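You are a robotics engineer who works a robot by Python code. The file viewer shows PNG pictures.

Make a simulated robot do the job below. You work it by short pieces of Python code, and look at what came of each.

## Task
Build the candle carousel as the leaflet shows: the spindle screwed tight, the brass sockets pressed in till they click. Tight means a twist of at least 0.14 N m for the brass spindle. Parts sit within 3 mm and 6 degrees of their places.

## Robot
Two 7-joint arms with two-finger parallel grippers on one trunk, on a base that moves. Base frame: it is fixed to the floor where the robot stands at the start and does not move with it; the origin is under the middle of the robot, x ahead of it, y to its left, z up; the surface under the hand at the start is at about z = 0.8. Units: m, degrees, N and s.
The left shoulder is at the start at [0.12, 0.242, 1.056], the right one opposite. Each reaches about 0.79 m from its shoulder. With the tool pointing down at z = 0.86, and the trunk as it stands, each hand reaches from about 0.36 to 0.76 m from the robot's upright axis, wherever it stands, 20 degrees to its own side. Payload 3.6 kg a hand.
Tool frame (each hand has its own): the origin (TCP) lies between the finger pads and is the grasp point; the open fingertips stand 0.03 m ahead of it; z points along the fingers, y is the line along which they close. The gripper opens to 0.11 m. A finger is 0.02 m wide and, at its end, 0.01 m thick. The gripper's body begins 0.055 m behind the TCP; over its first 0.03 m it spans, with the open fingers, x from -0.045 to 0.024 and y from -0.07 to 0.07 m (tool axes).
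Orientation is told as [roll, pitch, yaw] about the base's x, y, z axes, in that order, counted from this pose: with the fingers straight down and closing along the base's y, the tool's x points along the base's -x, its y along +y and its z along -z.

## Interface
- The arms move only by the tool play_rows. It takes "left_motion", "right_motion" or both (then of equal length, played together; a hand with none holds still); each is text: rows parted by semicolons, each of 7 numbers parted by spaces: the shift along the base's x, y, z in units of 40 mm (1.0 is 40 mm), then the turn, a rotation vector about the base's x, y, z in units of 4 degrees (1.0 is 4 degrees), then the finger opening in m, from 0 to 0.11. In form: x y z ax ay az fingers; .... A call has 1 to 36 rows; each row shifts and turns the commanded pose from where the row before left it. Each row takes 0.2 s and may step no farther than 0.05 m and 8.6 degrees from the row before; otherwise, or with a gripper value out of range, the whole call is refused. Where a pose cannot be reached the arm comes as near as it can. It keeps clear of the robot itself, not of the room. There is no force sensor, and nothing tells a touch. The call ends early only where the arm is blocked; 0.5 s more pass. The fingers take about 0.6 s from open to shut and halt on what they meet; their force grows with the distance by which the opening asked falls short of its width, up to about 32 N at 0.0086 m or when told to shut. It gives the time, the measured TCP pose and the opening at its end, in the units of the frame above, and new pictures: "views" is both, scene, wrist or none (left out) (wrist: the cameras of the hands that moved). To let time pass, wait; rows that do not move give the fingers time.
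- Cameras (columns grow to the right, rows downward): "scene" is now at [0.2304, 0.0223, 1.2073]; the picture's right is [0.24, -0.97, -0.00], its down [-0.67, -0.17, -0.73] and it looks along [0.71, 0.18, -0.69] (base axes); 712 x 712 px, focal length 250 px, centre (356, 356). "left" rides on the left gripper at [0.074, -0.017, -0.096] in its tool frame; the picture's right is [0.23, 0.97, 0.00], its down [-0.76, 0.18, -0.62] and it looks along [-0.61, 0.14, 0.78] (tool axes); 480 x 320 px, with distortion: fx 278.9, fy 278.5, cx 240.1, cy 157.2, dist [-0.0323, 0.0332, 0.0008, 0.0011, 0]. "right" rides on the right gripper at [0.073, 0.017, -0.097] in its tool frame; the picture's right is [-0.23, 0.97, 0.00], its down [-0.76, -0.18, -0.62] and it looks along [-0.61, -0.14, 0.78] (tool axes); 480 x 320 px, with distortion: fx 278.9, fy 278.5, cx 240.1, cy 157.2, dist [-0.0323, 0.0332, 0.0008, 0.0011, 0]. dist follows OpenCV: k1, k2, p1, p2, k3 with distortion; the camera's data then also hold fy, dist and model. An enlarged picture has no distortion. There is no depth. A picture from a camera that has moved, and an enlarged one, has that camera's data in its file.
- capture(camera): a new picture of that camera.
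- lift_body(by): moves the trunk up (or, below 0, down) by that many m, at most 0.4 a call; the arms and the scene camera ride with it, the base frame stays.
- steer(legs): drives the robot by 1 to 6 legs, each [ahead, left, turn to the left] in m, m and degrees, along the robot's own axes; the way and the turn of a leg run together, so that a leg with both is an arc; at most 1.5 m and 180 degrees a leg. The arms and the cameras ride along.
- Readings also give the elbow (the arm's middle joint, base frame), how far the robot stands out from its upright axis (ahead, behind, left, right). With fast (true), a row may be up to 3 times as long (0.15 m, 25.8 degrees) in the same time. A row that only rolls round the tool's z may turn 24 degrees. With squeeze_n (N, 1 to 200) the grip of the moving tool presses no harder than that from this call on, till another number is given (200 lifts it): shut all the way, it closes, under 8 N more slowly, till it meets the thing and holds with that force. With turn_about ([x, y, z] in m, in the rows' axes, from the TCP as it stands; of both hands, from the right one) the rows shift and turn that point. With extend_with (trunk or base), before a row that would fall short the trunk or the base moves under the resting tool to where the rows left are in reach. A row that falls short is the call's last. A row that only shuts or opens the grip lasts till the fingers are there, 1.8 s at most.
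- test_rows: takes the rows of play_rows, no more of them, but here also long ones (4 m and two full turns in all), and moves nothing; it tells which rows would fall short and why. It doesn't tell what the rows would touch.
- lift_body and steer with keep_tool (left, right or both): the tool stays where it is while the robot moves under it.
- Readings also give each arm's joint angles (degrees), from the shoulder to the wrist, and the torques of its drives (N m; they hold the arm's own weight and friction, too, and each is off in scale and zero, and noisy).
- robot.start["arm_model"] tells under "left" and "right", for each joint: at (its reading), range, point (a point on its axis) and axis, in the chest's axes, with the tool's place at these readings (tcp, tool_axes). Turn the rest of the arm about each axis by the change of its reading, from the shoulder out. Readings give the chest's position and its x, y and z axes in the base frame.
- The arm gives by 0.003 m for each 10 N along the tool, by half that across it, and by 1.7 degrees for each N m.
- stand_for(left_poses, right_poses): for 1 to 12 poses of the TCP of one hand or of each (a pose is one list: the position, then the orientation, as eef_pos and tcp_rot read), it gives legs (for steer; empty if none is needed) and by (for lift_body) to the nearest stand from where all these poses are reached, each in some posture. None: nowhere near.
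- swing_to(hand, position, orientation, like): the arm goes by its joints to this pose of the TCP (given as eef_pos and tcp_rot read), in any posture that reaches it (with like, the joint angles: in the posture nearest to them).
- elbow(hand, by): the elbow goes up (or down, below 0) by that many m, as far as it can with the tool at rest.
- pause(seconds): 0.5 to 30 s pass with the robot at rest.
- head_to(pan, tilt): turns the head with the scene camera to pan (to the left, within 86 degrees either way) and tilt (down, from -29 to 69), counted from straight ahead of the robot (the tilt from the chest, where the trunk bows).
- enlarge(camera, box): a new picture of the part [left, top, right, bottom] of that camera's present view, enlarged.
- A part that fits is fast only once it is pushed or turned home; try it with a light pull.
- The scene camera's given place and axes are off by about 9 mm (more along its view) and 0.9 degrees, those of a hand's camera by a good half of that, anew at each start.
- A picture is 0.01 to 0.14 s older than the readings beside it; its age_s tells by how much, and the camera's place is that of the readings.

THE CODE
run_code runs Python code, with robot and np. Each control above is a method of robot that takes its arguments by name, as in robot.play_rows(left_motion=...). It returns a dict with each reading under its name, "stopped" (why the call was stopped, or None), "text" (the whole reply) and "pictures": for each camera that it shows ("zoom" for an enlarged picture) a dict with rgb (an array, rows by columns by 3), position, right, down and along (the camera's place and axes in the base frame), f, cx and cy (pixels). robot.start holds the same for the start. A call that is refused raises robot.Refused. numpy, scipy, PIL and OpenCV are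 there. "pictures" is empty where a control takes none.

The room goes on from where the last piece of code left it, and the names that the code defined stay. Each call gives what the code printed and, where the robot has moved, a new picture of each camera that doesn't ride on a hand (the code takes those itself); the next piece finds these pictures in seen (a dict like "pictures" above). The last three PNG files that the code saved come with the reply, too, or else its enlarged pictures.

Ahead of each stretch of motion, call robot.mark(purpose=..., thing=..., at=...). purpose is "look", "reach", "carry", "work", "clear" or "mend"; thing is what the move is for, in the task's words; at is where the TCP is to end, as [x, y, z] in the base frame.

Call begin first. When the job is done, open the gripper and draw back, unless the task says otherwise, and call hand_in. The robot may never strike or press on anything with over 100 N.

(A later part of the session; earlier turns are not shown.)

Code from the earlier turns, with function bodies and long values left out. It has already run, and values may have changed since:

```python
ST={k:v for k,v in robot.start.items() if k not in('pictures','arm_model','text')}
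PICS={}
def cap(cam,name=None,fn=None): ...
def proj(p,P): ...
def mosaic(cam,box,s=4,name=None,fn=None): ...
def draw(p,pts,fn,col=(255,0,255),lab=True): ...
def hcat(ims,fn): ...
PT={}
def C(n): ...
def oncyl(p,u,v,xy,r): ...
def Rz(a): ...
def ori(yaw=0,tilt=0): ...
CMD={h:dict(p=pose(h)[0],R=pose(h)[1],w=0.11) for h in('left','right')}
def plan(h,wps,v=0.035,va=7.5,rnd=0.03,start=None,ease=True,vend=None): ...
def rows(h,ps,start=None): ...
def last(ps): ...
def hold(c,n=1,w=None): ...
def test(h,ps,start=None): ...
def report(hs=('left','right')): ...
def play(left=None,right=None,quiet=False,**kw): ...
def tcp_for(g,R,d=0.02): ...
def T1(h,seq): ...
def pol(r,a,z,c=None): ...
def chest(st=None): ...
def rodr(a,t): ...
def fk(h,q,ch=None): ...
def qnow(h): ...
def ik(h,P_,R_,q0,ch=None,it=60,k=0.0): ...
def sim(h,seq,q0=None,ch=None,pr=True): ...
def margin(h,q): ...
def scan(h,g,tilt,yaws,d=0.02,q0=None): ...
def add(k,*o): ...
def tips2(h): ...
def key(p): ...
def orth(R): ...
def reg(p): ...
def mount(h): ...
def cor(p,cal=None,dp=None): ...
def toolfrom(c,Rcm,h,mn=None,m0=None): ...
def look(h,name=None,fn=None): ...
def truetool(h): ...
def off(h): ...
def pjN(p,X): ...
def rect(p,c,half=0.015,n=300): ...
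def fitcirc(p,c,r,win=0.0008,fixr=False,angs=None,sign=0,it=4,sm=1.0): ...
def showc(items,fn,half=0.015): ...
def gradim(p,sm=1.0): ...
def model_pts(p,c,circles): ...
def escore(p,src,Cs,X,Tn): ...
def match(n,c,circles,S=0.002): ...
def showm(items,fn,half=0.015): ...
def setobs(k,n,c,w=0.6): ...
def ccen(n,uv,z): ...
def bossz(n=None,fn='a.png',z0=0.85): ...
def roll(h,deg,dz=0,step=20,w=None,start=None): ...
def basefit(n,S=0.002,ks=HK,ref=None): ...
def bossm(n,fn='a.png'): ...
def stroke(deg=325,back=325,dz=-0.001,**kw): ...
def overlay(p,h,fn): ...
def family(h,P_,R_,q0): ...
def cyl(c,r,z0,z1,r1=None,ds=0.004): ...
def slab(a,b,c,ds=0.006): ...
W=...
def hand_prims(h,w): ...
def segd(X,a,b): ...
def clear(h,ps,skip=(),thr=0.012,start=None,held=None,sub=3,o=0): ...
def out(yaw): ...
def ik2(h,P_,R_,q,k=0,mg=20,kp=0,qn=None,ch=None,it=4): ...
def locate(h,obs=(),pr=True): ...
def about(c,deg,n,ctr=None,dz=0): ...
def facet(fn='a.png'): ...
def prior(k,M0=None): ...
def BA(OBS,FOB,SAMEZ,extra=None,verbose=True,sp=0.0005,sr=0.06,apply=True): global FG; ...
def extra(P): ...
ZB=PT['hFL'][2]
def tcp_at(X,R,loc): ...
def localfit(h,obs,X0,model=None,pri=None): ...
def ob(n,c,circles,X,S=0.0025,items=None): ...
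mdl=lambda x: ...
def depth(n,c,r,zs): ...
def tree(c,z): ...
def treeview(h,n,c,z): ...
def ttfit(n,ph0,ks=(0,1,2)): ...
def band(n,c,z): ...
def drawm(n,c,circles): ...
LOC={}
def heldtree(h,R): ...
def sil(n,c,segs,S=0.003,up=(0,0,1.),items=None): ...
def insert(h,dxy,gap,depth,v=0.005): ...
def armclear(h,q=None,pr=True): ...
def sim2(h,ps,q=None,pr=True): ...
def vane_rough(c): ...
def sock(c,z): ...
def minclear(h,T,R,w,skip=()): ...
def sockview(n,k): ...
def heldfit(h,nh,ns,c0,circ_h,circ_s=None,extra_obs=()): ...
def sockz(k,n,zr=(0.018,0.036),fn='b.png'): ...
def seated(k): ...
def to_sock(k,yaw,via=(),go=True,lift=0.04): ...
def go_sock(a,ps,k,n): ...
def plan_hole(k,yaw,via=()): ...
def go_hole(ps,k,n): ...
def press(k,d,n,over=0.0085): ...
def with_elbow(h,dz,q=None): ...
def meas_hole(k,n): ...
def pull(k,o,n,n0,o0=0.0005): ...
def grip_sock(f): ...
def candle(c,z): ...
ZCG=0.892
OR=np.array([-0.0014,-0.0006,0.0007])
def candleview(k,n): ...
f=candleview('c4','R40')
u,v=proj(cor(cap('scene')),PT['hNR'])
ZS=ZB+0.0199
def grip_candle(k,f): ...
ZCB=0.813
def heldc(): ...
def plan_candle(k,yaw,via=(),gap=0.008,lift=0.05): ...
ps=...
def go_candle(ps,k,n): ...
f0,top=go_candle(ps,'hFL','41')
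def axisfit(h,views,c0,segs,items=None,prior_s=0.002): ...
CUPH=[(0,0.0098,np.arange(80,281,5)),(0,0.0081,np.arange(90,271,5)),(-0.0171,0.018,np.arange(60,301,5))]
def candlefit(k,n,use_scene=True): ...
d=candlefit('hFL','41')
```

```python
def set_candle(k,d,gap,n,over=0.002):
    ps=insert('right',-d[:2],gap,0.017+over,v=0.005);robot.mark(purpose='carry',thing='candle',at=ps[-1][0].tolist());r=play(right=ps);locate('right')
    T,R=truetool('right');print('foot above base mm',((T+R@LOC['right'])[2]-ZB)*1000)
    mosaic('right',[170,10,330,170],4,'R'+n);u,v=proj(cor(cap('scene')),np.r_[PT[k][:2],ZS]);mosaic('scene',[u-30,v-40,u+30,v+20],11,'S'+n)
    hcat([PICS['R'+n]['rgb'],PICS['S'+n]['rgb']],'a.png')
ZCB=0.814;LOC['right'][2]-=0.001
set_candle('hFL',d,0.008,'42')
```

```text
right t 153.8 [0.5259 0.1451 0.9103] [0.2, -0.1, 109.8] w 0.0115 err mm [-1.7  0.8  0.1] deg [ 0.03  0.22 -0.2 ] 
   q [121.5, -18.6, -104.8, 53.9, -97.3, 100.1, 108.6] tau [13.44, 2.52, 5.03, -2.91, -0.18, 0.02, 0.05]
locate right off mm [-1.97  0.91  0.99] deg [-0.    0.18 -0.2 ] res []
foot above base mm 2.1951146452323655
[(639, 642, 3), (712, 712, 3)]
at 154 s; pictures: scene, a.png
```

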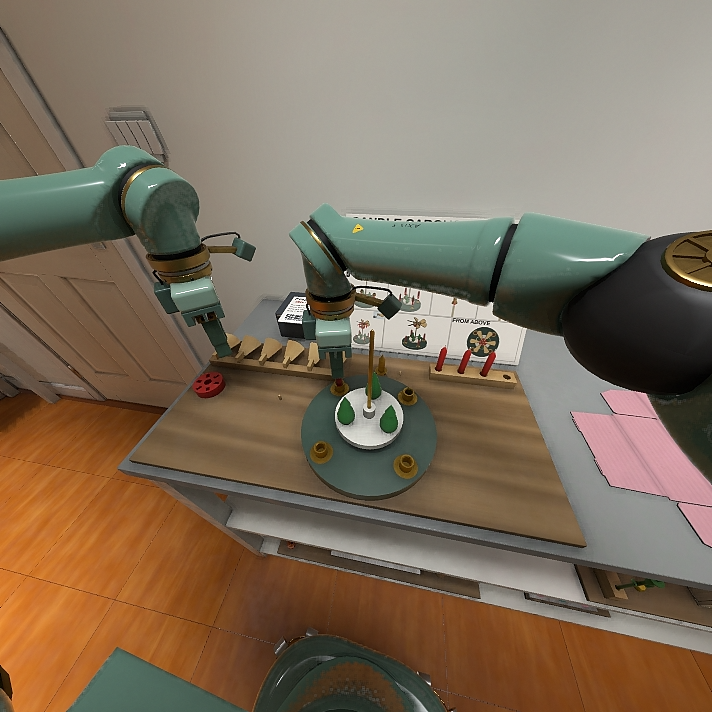

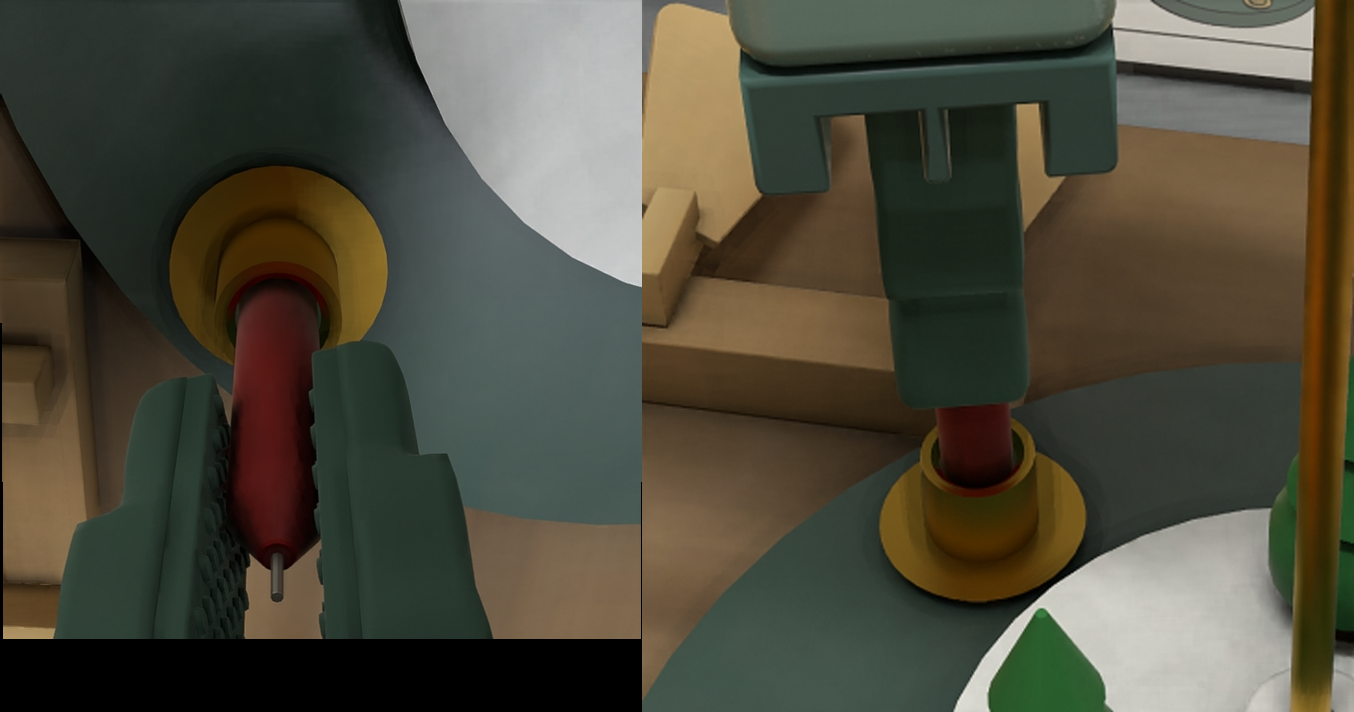

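```python
def to_candle(k,yaw,via=(),lift=0.045):
    c=CMD['right'];a=[(c['p'],c['R'],0.026)];Rk=ori(yaw,0);g=np.r_[PT[k][:2],ZCG]-OR
    ps=plan('right',[(c['p']+[0,0,lift],None,0.026)]+list(via)+[(g+[0,0,0.055],Rk,0.026),(g,Rk,0.026)],start=last(a),v=0.03,va=8,rnd=0.025)
    clear('right',ps,start=last(a),o=OR,thr=0.015);print(test('right',a+ps));sim2('right',ps);return a,ps
def go_c(a,ps,k,n):
    robot.mark(purpose='clear',thing='candle',at=ps[1][0].tolist());play(right=a,quiet=True)
    robot.mark(purpose='reach',thing='candle',at=ps[-1][0].tolist());play(right=ps);return candleview(k,n)
W['kFL']=candle(PT['hFL'],ZB+0.003);OR=np.array([-0.0015,-0.0004,0.0005])
a,ps=to_candle('c3',108,via=[(np.array([0.562,0.06,0.96]),None,None)])
```

```text
clearance right 15 rows: {'kFL-tip': (np.float64(6.3), 1), 'kFL-fing': (np.float64(9.2), 0), 'c3-tip': (np.float64(6.8), 13), 'c3-fing': (np.float64(7.4), 14)}
every row is in reach
pred q [ 121.   18. -111.   68. -100.   96.   89.] min margin 4 elbow [ 0.42 -0.31  1.12] arm clearance {}
at 154 s; pictures: scene
```

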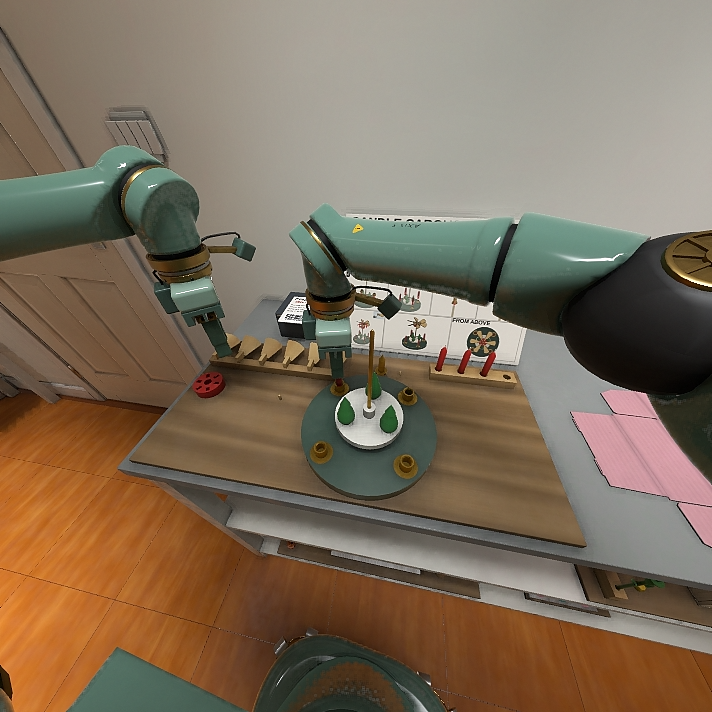

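```python
f=go_c(a,ps,'c3','R43')
def candlecheck(k,fn='b.png'):
    u,v=proj(cor(cap('scene')),np.r_[PT[k][:2],0.875]);mosaic('scene',[u-40,v-45,u+40,v+35],8,'tmp');draw(C('tmp'),{'wick':np.r_[PT[k][:2],ZB+0.003+0.0844]},fn)
candlecheck('hFL')
grip_candle('c3',f);print(LOC['right'])
ps=plan_candle('hNL',104,via=[(np.array([0.56,-0.11,0.965]),None,None),(np.array([0.385,-0.02,0.97]),ori(104),None),(np.array([0.378,0.10,0.965]),None,None)])
print(test('right',ps+[(ps[-1][0]-[0,0,0.03],ps[-1][1],0)]));q=sim2('right',ps+[(ps[-1][0]-[0,0,0.027],ps[-1][1],0)])
```

```text
right t 157.8 [ 0.6377 -0.1303  0.8917] [0.0, 0.0, 107.8] w 0.0265 err mm [-0.4 -0.2  0.2] deg [ 0.   0.  -0.2] 
   q [121.1, 18.5, -111.6, 68.6, -99.6, 95.9, 89.0] tau [16.49, 0.17, 6.52, -2.03, -0.06, 0.06, 0.12]
locate right off mm [-0.44 -0.09  0.53] deg [-0.04  0.01 -0.28] res []
candle in tool [ 0.17  0.06 32.03] 3.71
right t 159.2 [ 0.6374 -0.1306  0.892 ] [0.3, 0.0, 107.7] w 0.0115 err mm [-0.7 -0.5  0.5] deg [-0.09  0.29 -0.3 ] 
   q [121.1, 18.5, -111.7, 68.5, -99.5, 96.1, 88.8] tau [16.78, 0.1, 6.49, -1.94, -0.1, 0.1, 0.09]
[-0.     0.     0.078]
clearance right 19 rows: {'shNL-held': (np.float64(8.3), 18)}
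every row is in reach
pred q [128. -11. -97.  88. -97.  96. 143.] min margin 12 elbow [ 0.4  -0.15  1.16] arm clearance {}
every row is in reach
pred q [125. -11. -99.  89. -99.  93. 145.] min margin 12 elbow [ 0.41 -0.15  1.15] arm clearance {}
at 159 s; pictures: scene, a.png, b.png
```

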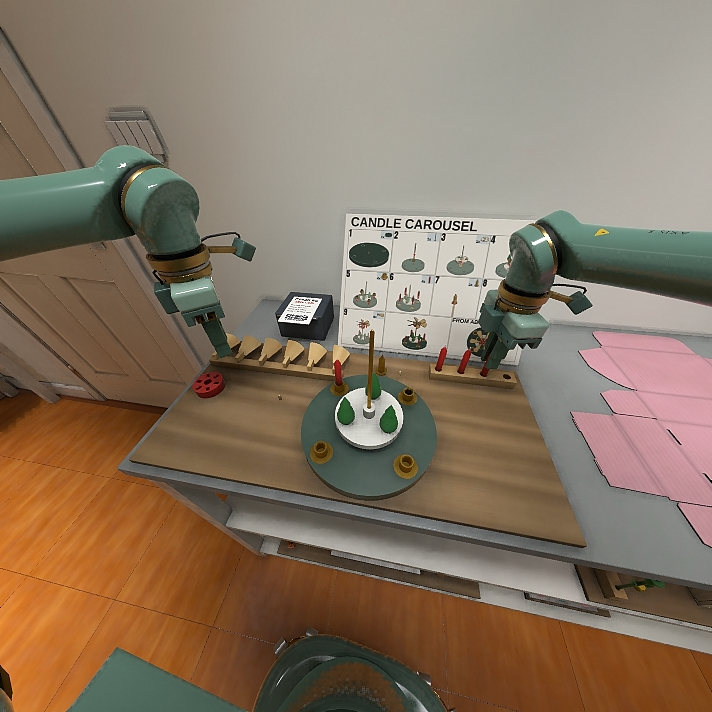

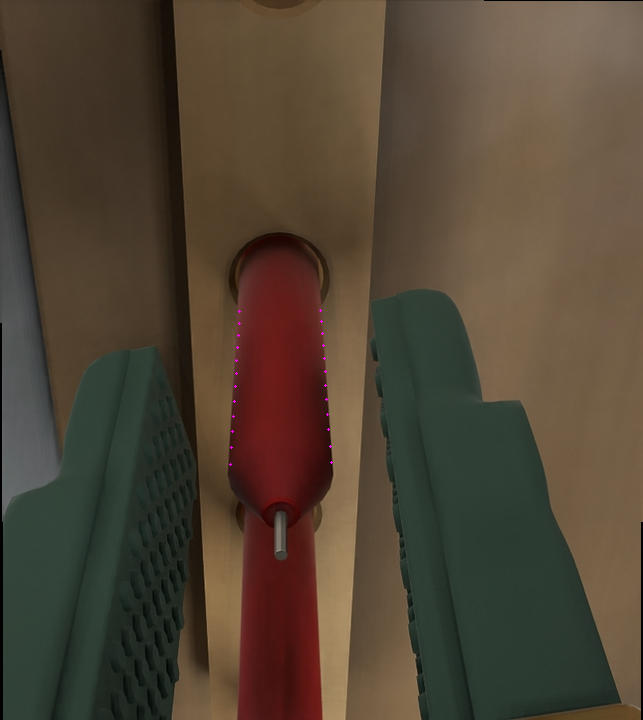

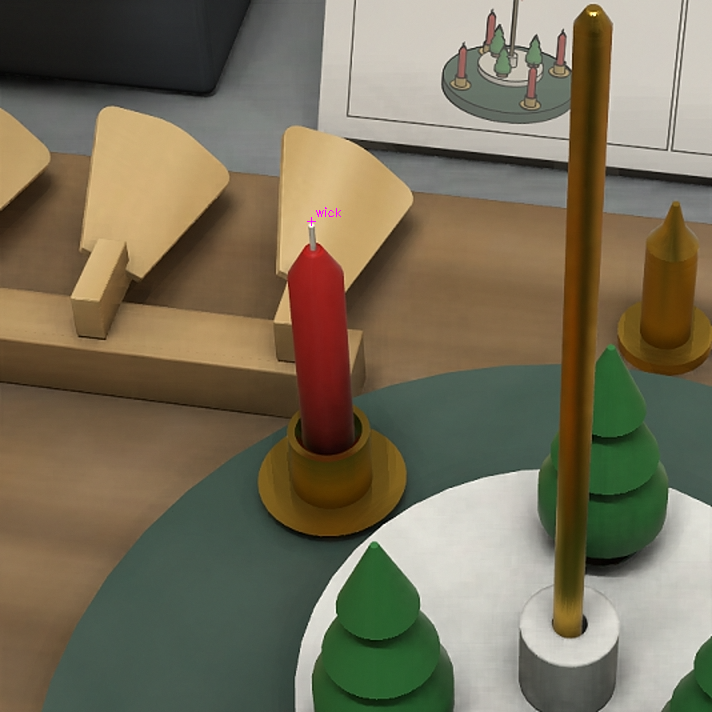

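```python
f0,top=go_candle(ps,'hNL','44');d=candlefit('hNL','44');hcat([draw(C('R44'),{'f':top+d,'t':top},'b.png'),draw(C('S44'),{'f':top+d,'t':top},'b.png')],'b.png')
```

```text
right t 163.4 [0.3958 0.1329 0.9356] [-0.2, 0.1, 103.7] w 0.0115 err mm [-1.7 -0.1 -0.9] deg [-0.05 -0.22 -0.3 ] 
   q [128.8, -10.9, -97.0, 89.0, -96.5, 95.7, 143.9] tau [11.13, 4.37, 6.86, -2.49, -0.12, 0.05, 0.13]
arm right elbow [ 0.401 -0.154  1.167] {}
locate right off mm [-1.69 -0.36 -0.51] deg [-0.13 -0.2  -0.26] res []
by readings [ 0.0773 -0.1367  6.9933]
[(799, 802, 3), (712, 712, 3)]
localfit res [ 0.3 -0.2] sd mm [] off [-2.34 -0.71 -0.66]
  sil R44 -0.25 [-1.   -0.01] 2.13
  sil S44 -1.05 [-0.53  0.85] 2.13
[(799, 802, 3), (712, 712, 3), (799, 802, 3)]
foot - socket [-0.3225 -1.4809  6.8388]
[(799, 802, 3), (712, 712, 3)]
at 163 s; pictures: scene, b.png
```

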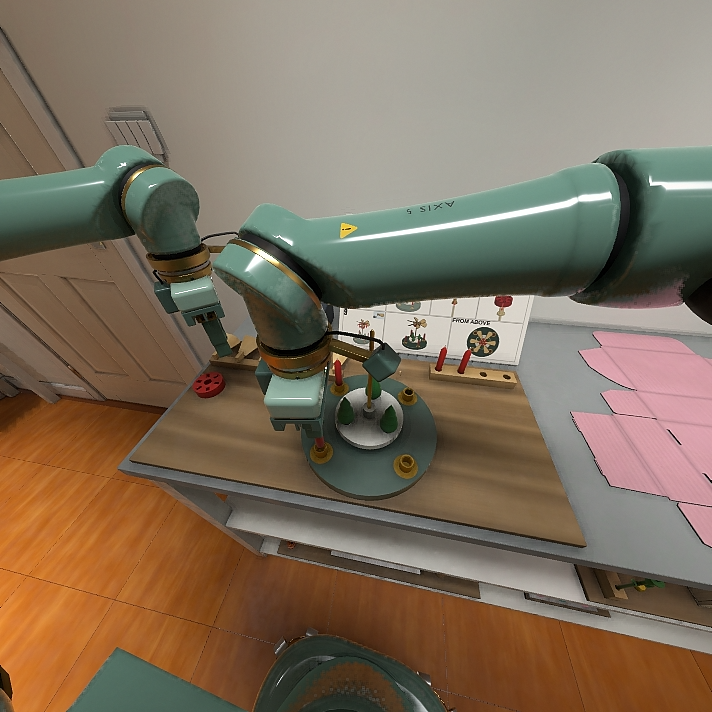

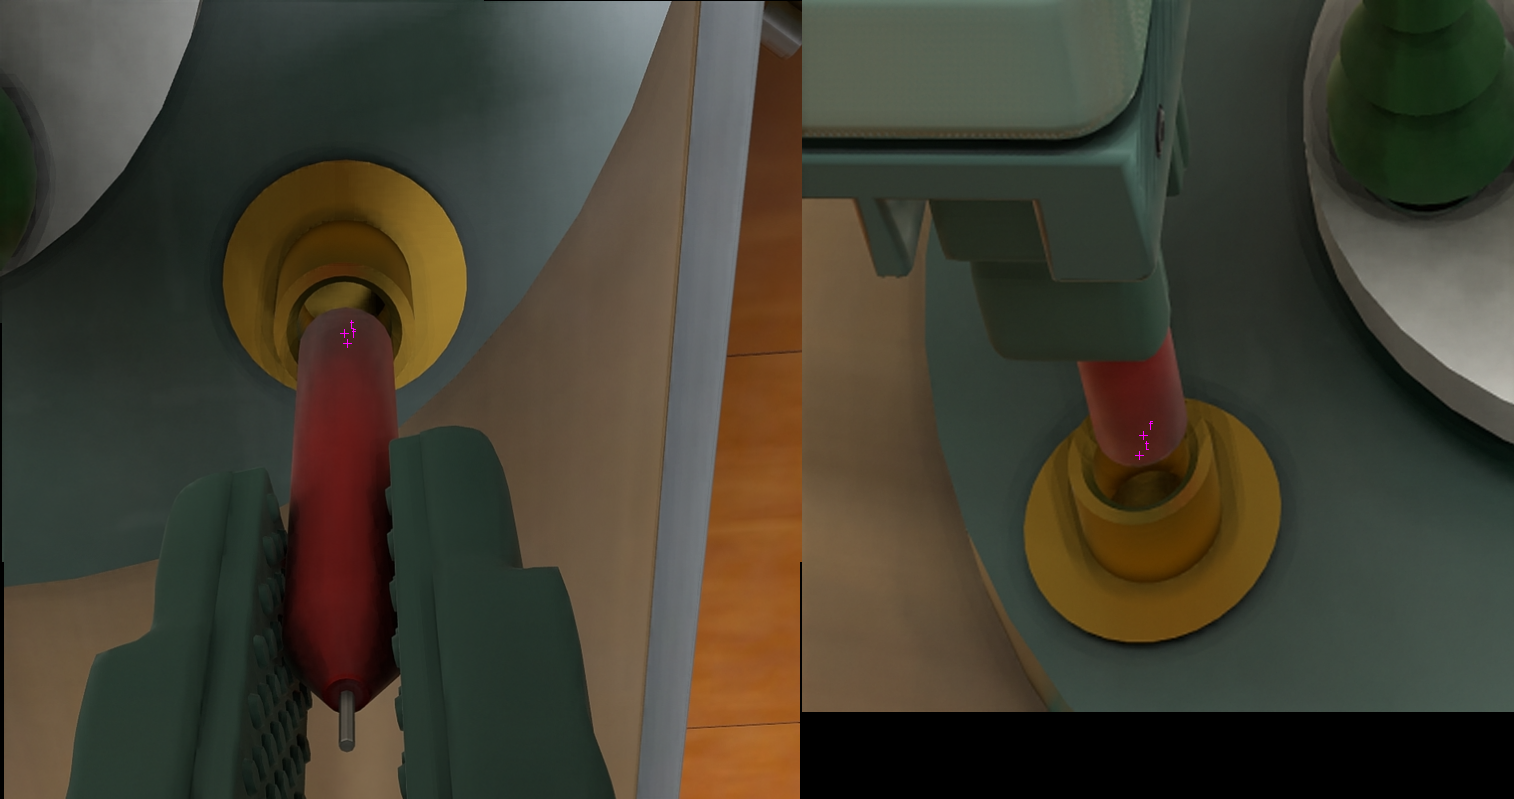

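```python
set_candle('hNL',np.array([-0.0003,-0.0012]),0.007,'45',over=0.0025)
W['kNL']=candle(PT['hNL'],ZB+0.003)
a,ps=to_candle('c2',108,via=[(np.array([0.378,0.07,0.965]),None,None),(np.array([0.39,-0.025,0.965]),None,None),(np.array([0.55,-0.075,0.96]),None,None)])
```

```text
right t 165.1 [0.3958 0.1336 0.9108] [-0.1, 0.0, 103.7] w 0.0115 err mm [-2.  -0.6  0.8] deg [ 0.02 -0.1  -0.3 ] 
   q [125.9, -11.5, -99.1, 89.5, -98.1, 93.1, 145.8] tau [12.02, 3.51, 6.41, -2.38, -0.28, 0.07, 0.07]
locate right off mm [-1.36 -1.09  1.18] deg [-0.03 -0.05 -0.33] res []
foot above base mm 2.082786733072717
[(639, 642, 3), (712, 712, 3)]
clearance right 19 rows: {'kNL-tip': (np.float64(6.3), 0), 'kNL-fing': (np.float64(8.9), 0), 'c2-tip': (np.float64(6.8), 17), 'c2-fing': (np.float64(7.4), 18)}
every row is in reach
pred q [ 121.   12. -111.   65.  -98.   96.   92.] min margin 12 elbow [ 0.42 -0.28  1.12] arm clearance {}
at 165 s; pictures: scene, a.png
```

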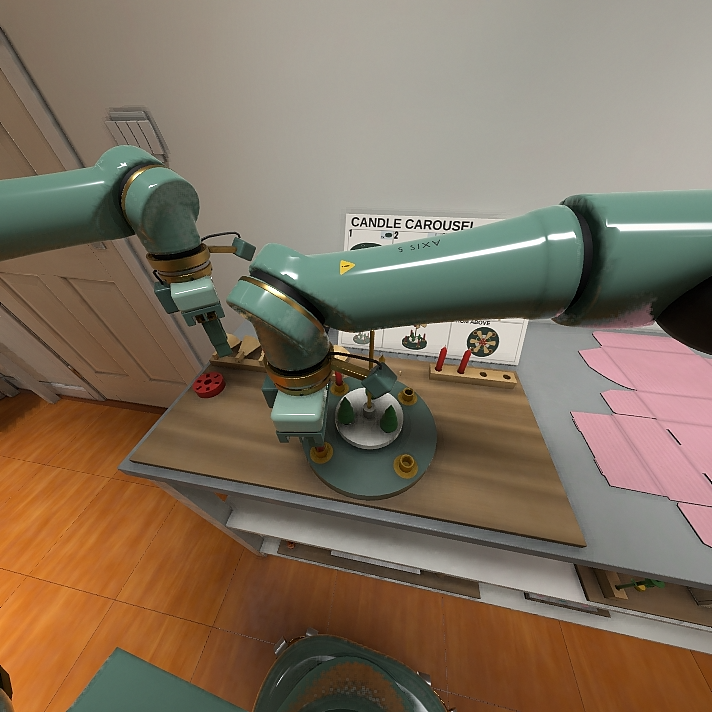

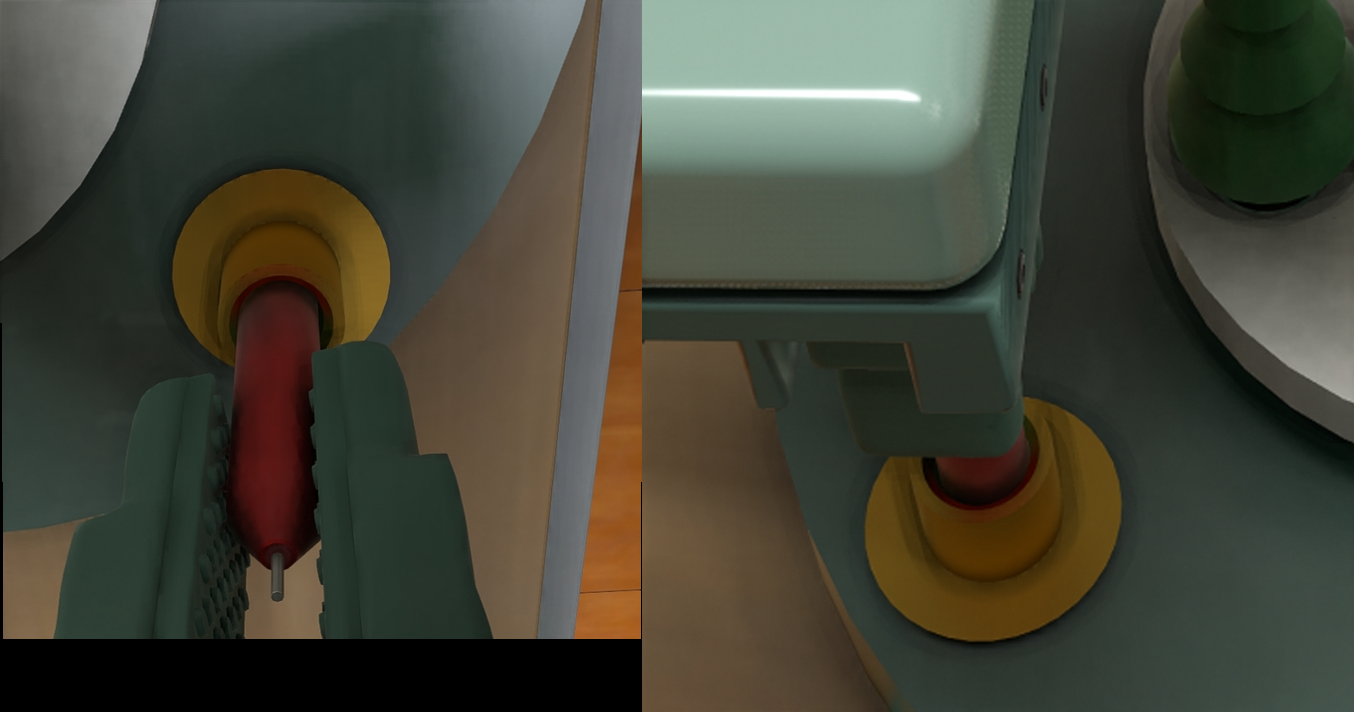

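```python
f=go_c(a,ps,'c2','R46');candlecheck('hNL');grip_candle('c2',f);print(LOC['right'])
ps=plan_candle('hNR',108,via=[(np.array([0.56,-0.07,0.96]),None,None)])
```

```text
right t 170.1 [ 0.6319 -0.0856  0.8906] [0.0, 0.1, 107.9] w 0.0264 err mm [-2.4 -0.2 -0.9] deg [-0.1  -0.03 -0.1 ] 
   q [120.3, 12.9, -110.6, 66.3, -99.5, 95.9, 92.3] tau [17.07, 0.83, 6.85, -2.08, -0.11, 0.05, 0.14]
locate right off mm [-2.26 -0.87 -1.1 ] deg [-0.05 -0.04 -0.09] res []
candle in tool [-0.17 -1.2  30.41] 3.94
right t 171.3 [ 0.6331 -0.0853  0.8896] [0.2, 0.2, 107.9] w 0.0114 err mm [-2.3 -0.3 -1.9] deg [-0.25  0.13 -0.1 ] 
   q [120.2, 12.5, -110.6, 65.7, -99.3, 96.2, 92.0] tau [17.06, -0.34, 6.55, -2.34, -0.04, 0.1, 0.06]
[-0.0002  0.      0.0764]
clearance right 12 rows: {'shNR-held': (np.float64(8.3), 11)}
every row is in reach
pred q [ 128.   13.  -98.  112. -100.   95.  139.] min margin 32 elbow [ 0.41 -0.28  1.17] arm clearance {}
at 171 s; pictures: scene, a.png, b.png
```

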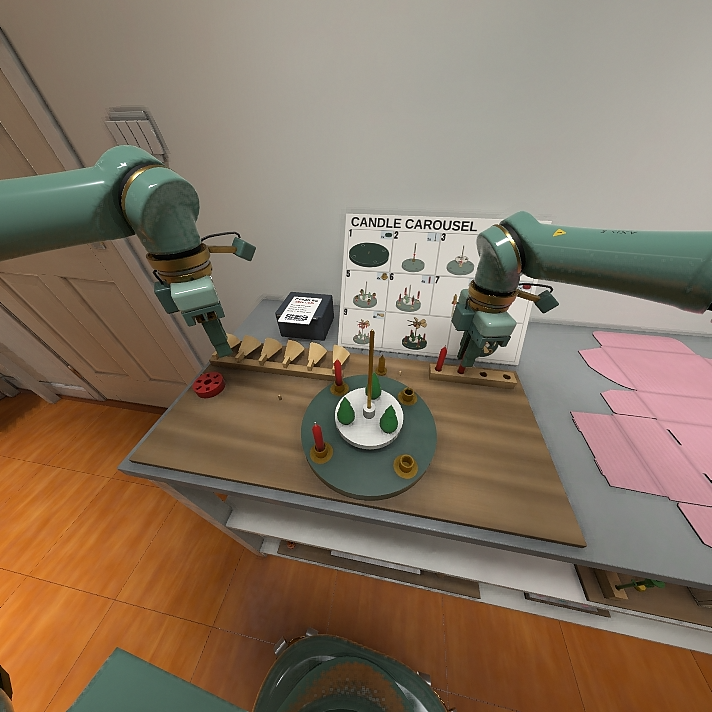

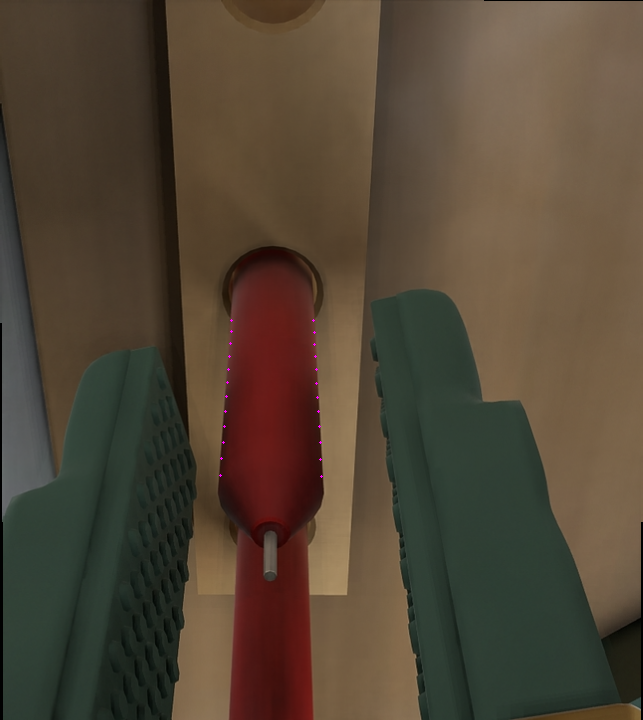

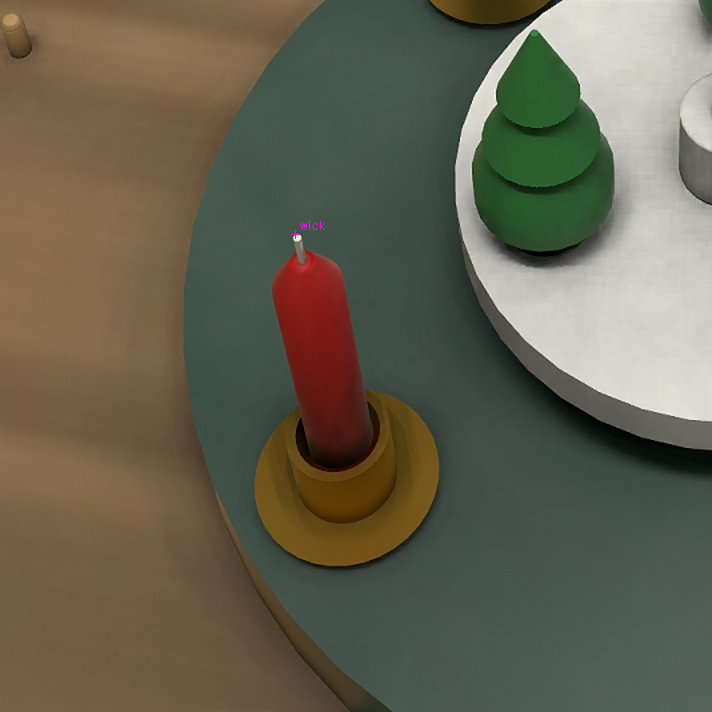

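```python
print(ST['t'],ST['right_eef_pos'],ST['right_width'],CMD['right']['p'],len(ps),ps[-1][0])
if abs(ST['t']-171.3)<0.2:
    f0,top=go_candle(ps,'hNR','47');d=candlefit('hNR','47');hcat([draw(C('R47'),{'f':top+d,'t':top},'b.png'),draw(C('S47'),{'f':top+d,'t':top},'b.png')],'b.png')
```

```text
171.3 [0.6331, -0.0853, 0.8896] 0.0114 [ 0.6354 -0.085   0.8915] 12 [0.4087 0.0032 0.9349]
right t 174.1 [0.4061 0.0004 0.9353] [0.2, 0.2, 107.9] w 0.0114 err mm [-2.6 -2.8  0.4] deg [-0.25  0.13 -0.1 ] 
   q [130.4, 12.9, -99.0, 112.6, -97.7, 93.9, 139.7] tau [11.82, 2.33, 6.86, -2.55, 0.03, 0.06, 0.04]
arm right elbow [ 0.408 -0.283  1.175] {}
locate right off mm [-2.51 -2.74  1.08] deg [-0.2   0.09 -0.1 ] res []
by readings [-1.1347 -2.597   8.5799]
[(799, 802, 3), (712, 712, 3)]
localfit res [-0.4  0.5] sd mm [] off [-1.65 -1.25  1.87]
  sil R47 0.0 [-1.  -0.1] 2.68
  sil S47 -0.5 [0.16 0.99] 1.9
[(799, 802, 3), (712, 712, 3), (799, 802, 3)]
foot - socket [-0.1964 -1.5308  9.3736]
[(799, 802, 3), (712, 712, 3)]
at 174 s; pictures: scene, b.png
```

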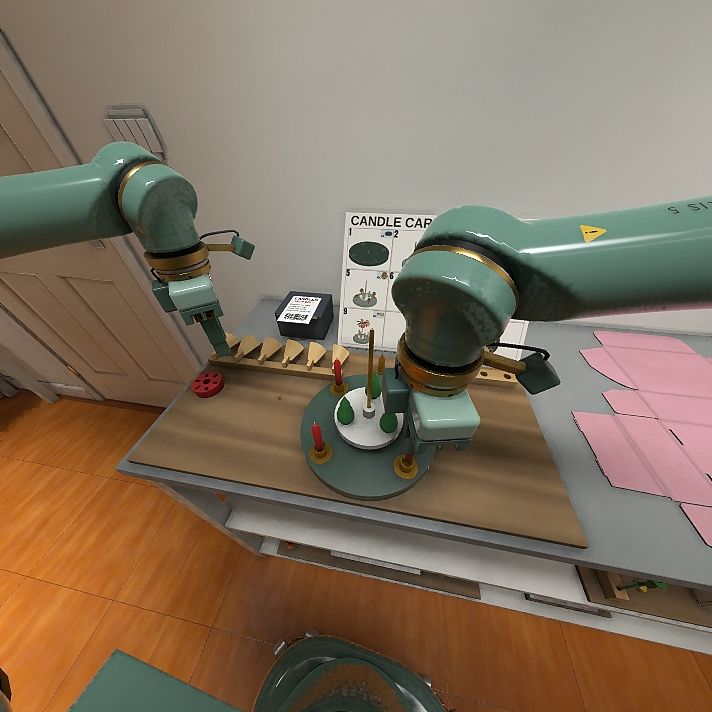

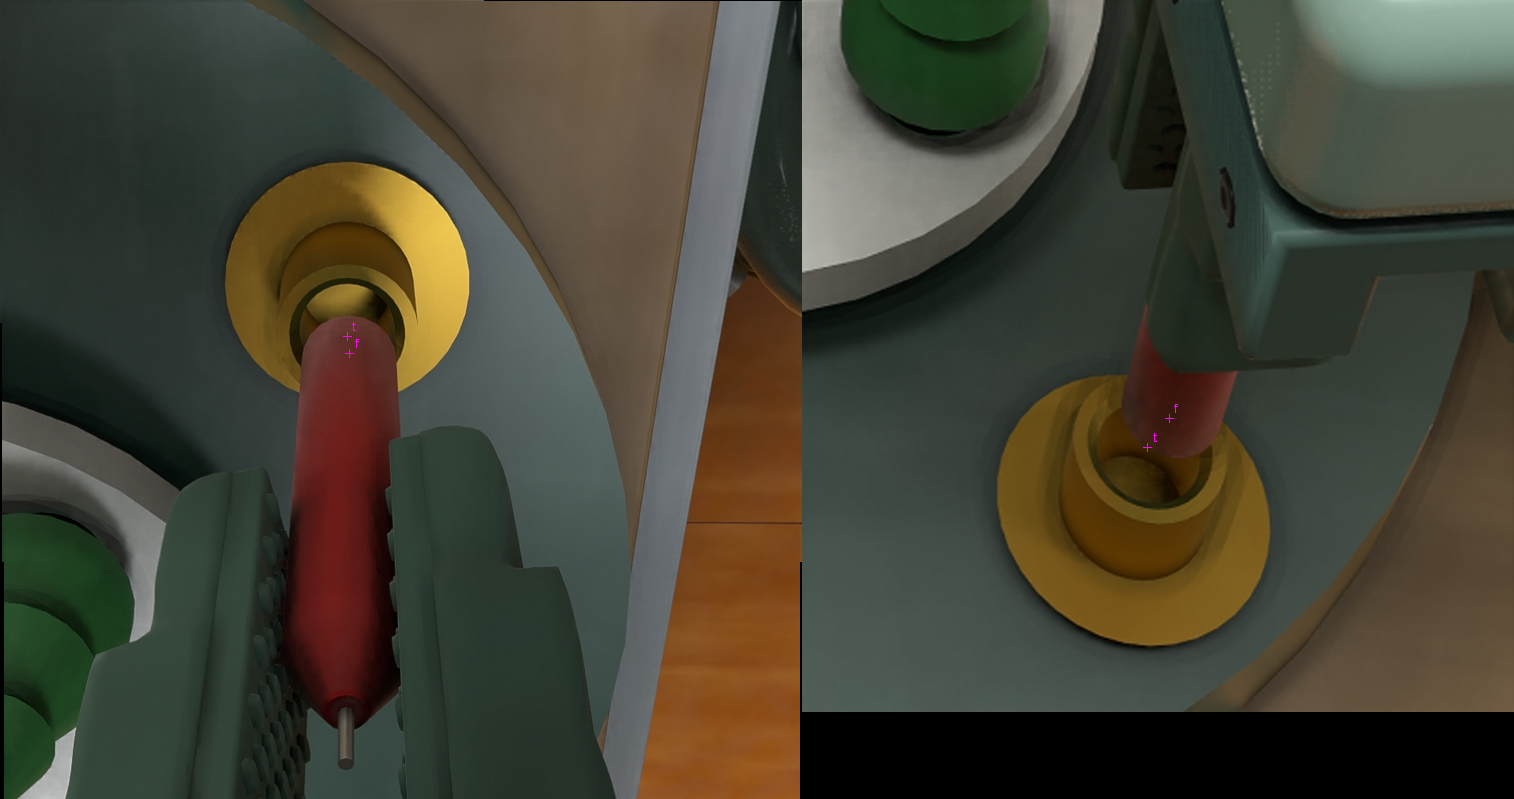

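```python
set_candle('hNR',np.array([-0.0002,-0.0017]),0.0094,'48',over=0.0025)
W['kNR']=candle(PT['hNR'],ZB+0.003)
a,ps=to_candle('c1',110,via=[(np.array([0.47,-0.045,0.96]),None,None)])
```

```text
right t 176.0 [0.4073 0.0045 0.9085] [0.1, 0.4, 107.8] w 0.0114 err mm [-1.6 -0.4  2.5] deg [-0.41 -0.03 -0.2 ] 
   q [127.4, 11.7, -101.2, 113.0, -100.4, 91.5, 142.2] tau [10.43, -1.01, 6.0, -1.54, -0.18, -0.45, 0.1]
locate right off mm [-1.95 -0.37  2.37] deg [-0.42 -0.01 -0.16] res []
foot above base mm 0.8729742143569474
[(639, 642, 3), (713, 712, 3)]
clearance right 13 rows: {'trC-tip': (np.float64(14.2), 0), 'kNR-tip': (np.float64(4.2), 2), 'kNR-fing': (np.float64(6.7), 0), 'c1-tip': (np.float64(6.8), 11), 'c1-fing': (np.float64(7.4), 12)}
every row is in reach
pred q [ 120.    5. -111.   60.  -97.   96.   91.] min margin 28 elbow [ 0.43 -0.24  1.12] arm clearance {}
at 176 s; pictures: scene, a.png
```

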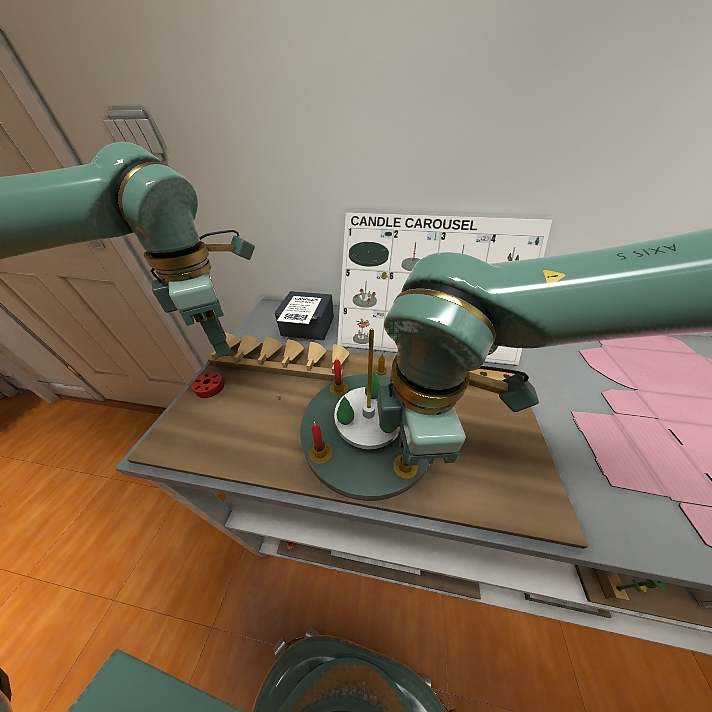

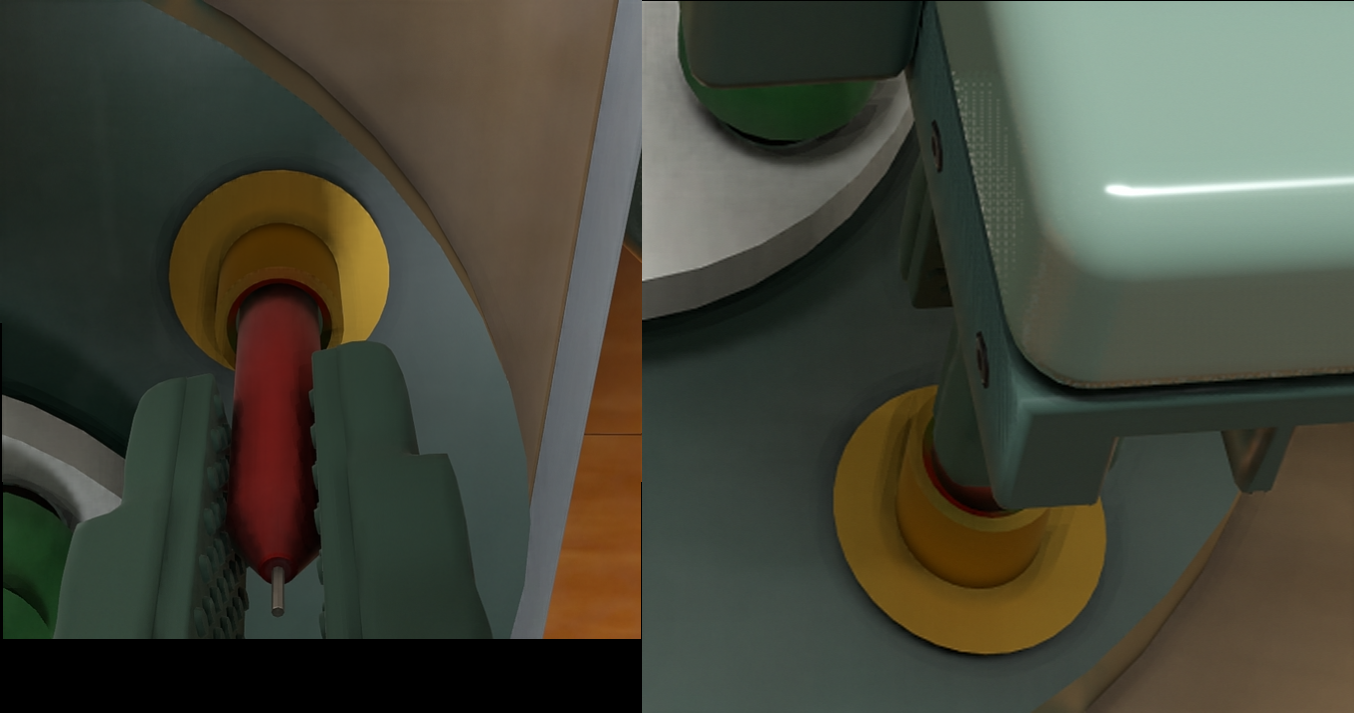

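```python
a,ps=to_candle('c1',110,via=[(np.array([0.47,-0.045,0.965]),None,None)],lift=0.058)
f=go_c(a,ps,'c1','R49');candlecheck('hNR');grip_candle('c1',f);print(LOC['right'])
ps=plan_candle('hFR',115,lift=0.055)
```

```text
clearance right 14 rows: {'trC-tip': (np.float64(14.1), 0), 'kNR-tip': (np.float64(5.9), 1), 'kNR-fing': (np.float64(6.6), 0), 'c1-tip': (np.float64(6.8), 12), 'c1-fing': (np.float64(7.4), 13)}
every row is in reach
pred q [ 120.    5. -111.   60.  -97.   96.   91.] min margin 28 elbow [ 0.43 -0.24  1.12] arm clearance {}
right t 179.9 [ 0.6283 -0.0415  0.8897] [-0.1, -0.2, 109.7] w 0.0264 err mm [-2.4 -1.1 -1.8] deg [ 0.22 -0.03 -0.3 ] 
   q [120.3, 6.0, -110.3, 61.5, -98.0, 96.6, 92.2] tau [16.22, 1.35, 6.1, -1.85, -0.16, 0.03, 0.15]
locate right off mm [-1.57 -0.67 -1.56] deg [ 0.15  0.02 -0.25] res []
candle in tool [-0.02 -0.72 29.94] 3.85
right t 181.5 [ 0.6297 -0.0413  0.8916] [0.2, -0.1, 109.7] w 0.0115 err mm [-1.7 -1.2  0.1] deg [ 0.03  0.22 -0.3 ] 
   q [120.2, 5.7, -110.4, 60.8, -97.9, 96.9, 91.5] tau [16.91, 1.0, 6.4, -2.12, -0.09, 0.04, 0.17]
[-0.0003  0.      0.0759]
clearance right 8 rows: {'shFR-held': (np.float64(8.3), 7)}
every row is in reach
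pred q [ 127.    6. -105.   81.  -97.   98.  106.] min margin 28 elbow [ 0.42 -0.25  1.16] arm clearance {}
at 181 s; pictures: scene, a.png, b.png
```

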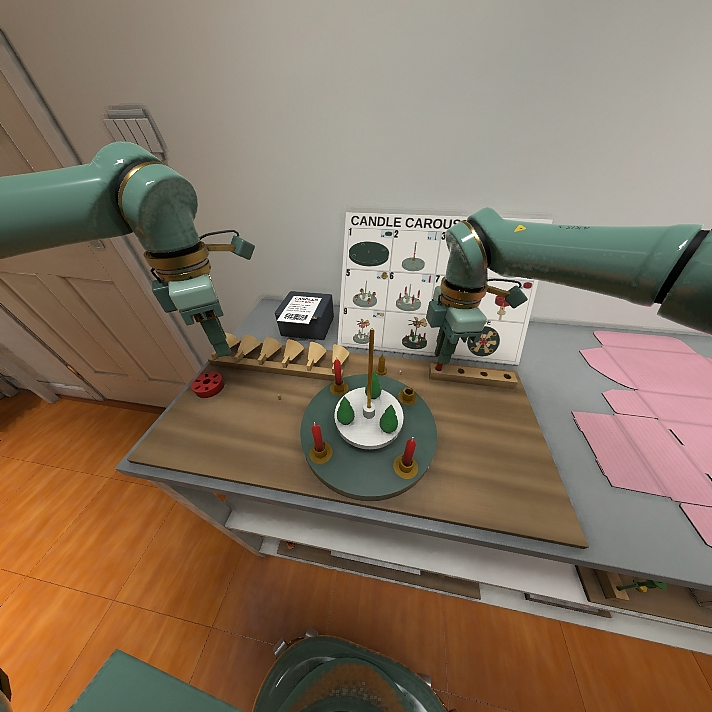

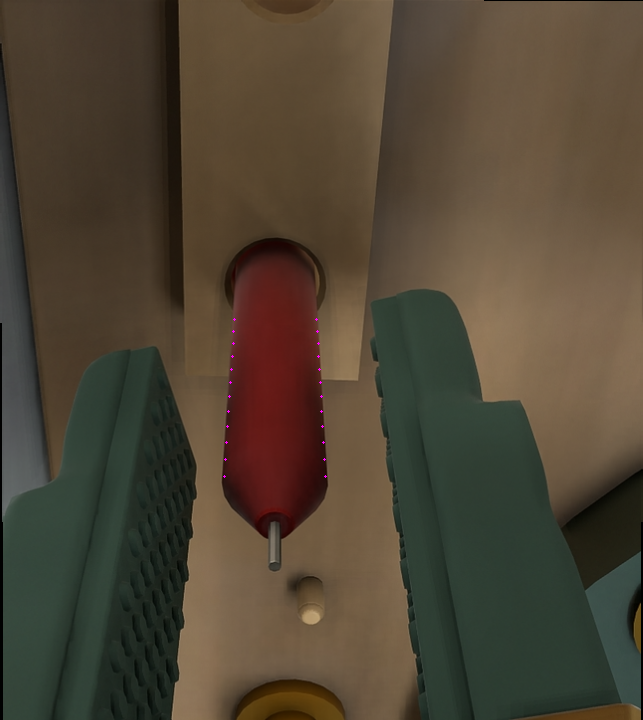

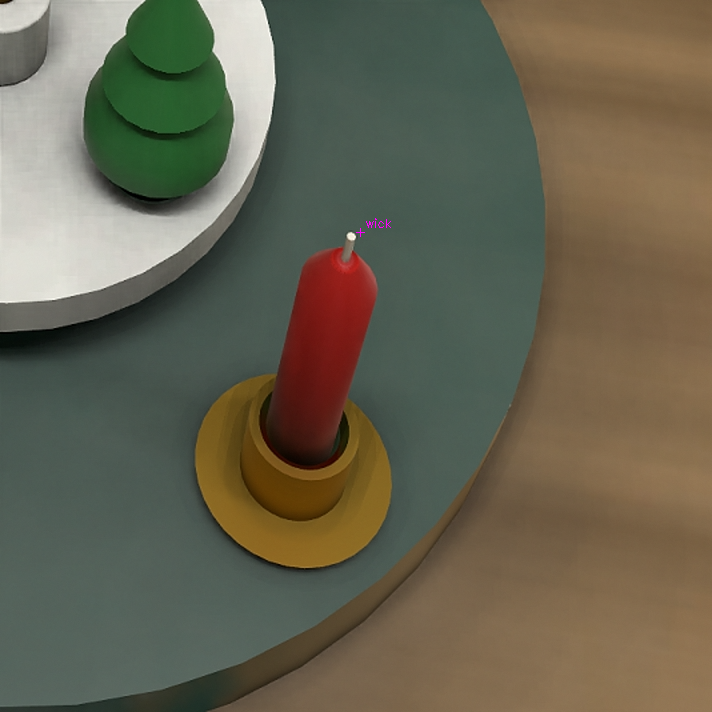

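```python
LOC['right'][2]=0.0772
ps=plan_candle('hFR',115,lift=0.055)
f0,top=go_candle(ps,'hFR','50');d=candlefit('hFR','50');hcat([draw(C('R50'),{'f':top+d,'t':top},'b.png'),draw(C('S50'),{'f':top+d,'t':top},'b.png')],'b.png')
```

```text
clearance right 8 rows: {'shFR-held': (np.float64(8.3), 7)}
every row is in reach
pred q [ 127.    6. -105.   81.  -97.   98.  106.] min margin 28 elbow [ 0.42 -0.25  1.16] arm clearance {}
right t 183.4 [0.5347 0.0128 0.9348] [0.2, 0.2, 114.8] w 0.0115 err mm [-3.7 -1.5 -0.9] deg [-0.27  0.1  -0.2 ] 
   q [127.4, 6.4, -104.8, 82.0, -97.5, 98.1, 106.4] tau [14.23, 2.62, 7.06, -2.64, -0.05, 0.08, 0.07]
arm right elbow [ 0.418 -0.249  1.158] {}
locate right off mm [-3.54 -1.49 -1.45] deg [-0.2   0.11 -0.16] res []
by readings [-2.1854 -1.3589  6.0467]
[(799, 802, 3), (712, 712, 3)]
localfit res [-0.3  0.2] sd mm [] off [-2.98 -1.04 -1.3 ]
  sil R50 -0.15 [-0.98 -0.22] 2.48
  sil S50 -0.9 [0.06 1.  ] 1.98
[(799, 802, 3), (712, 712, 3), (799, 802, 3)]
foot - socket [-1.2745 -1.7416  6.1962]
[(799, 802, 3), (712, 712, 3)]
at 183 s; pictures: scene, b.png
```

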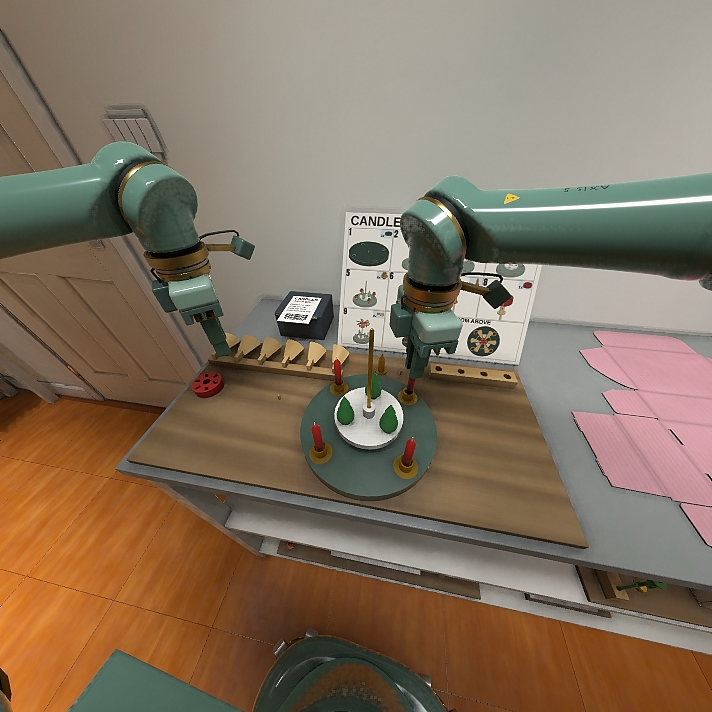

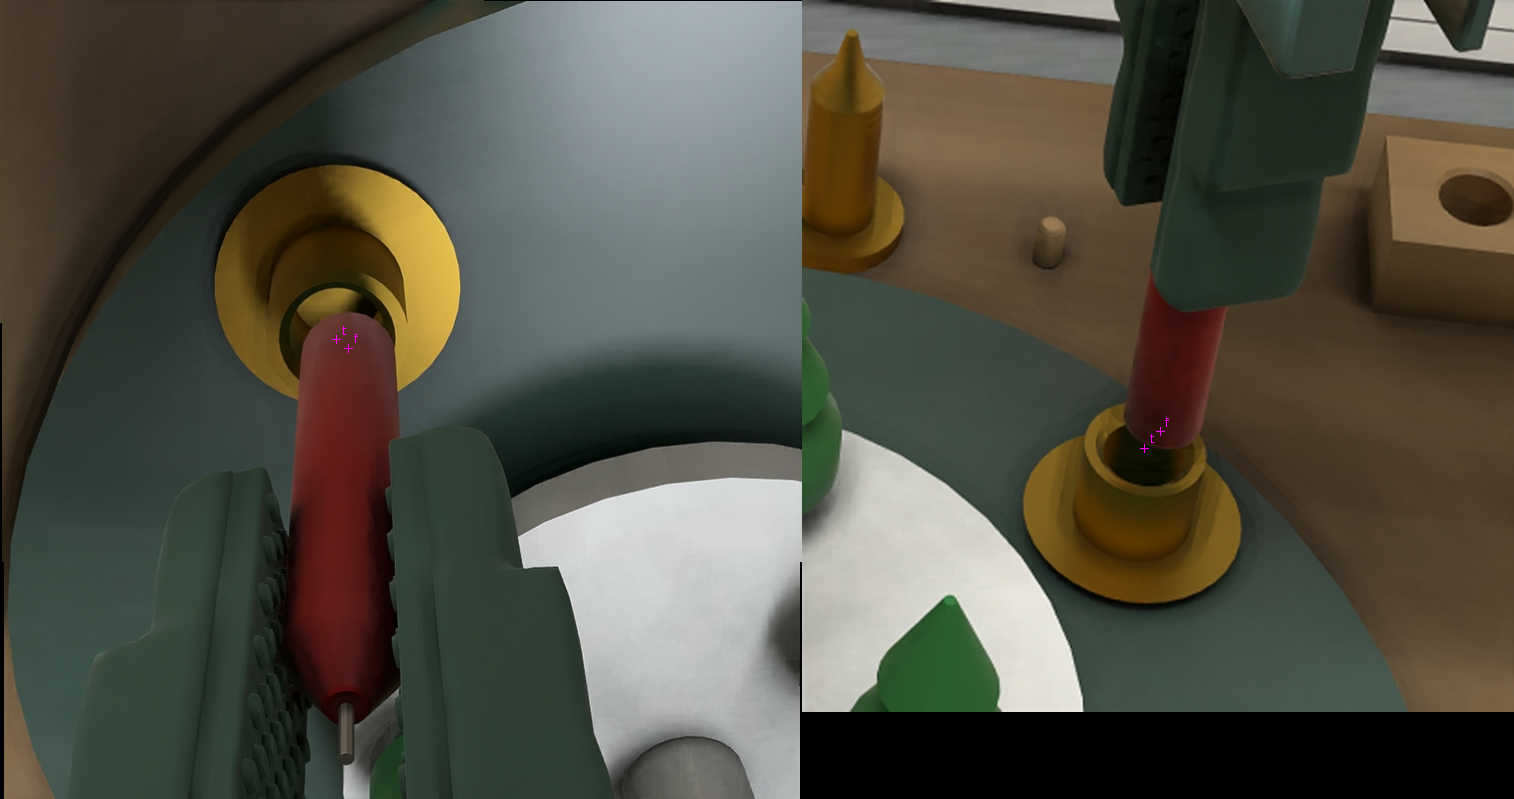

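```python
import inspect
set_candle('hFR',np.array([-0.0013,-0.0019]),0.0068,'51',over=0.0025)
```

```text
right t 185.1 [0.5376 0.0159 0.9091] [0.1, 0.1, 114.8] w 0.0115 err mm [-2.1 -0.3 -0.3] deg [-0.13  0.05 -0.2 ] 
   q [124.5, 6.1, -105.7, 82.2, -98.8, 95.4, 108.2] tau [14.42, 1.14, 6.97, -2.63, -0.2, -0.24, 0.01]
locate right off mm [-2.3   0.17 -0.28] deg [-0.1   0.07 -0.15] res []
foot above base mm 0.8245213424470377
[(639, 642, 3), (712, 712, 3)]
at 185 s; pictures: scene, a.png
```

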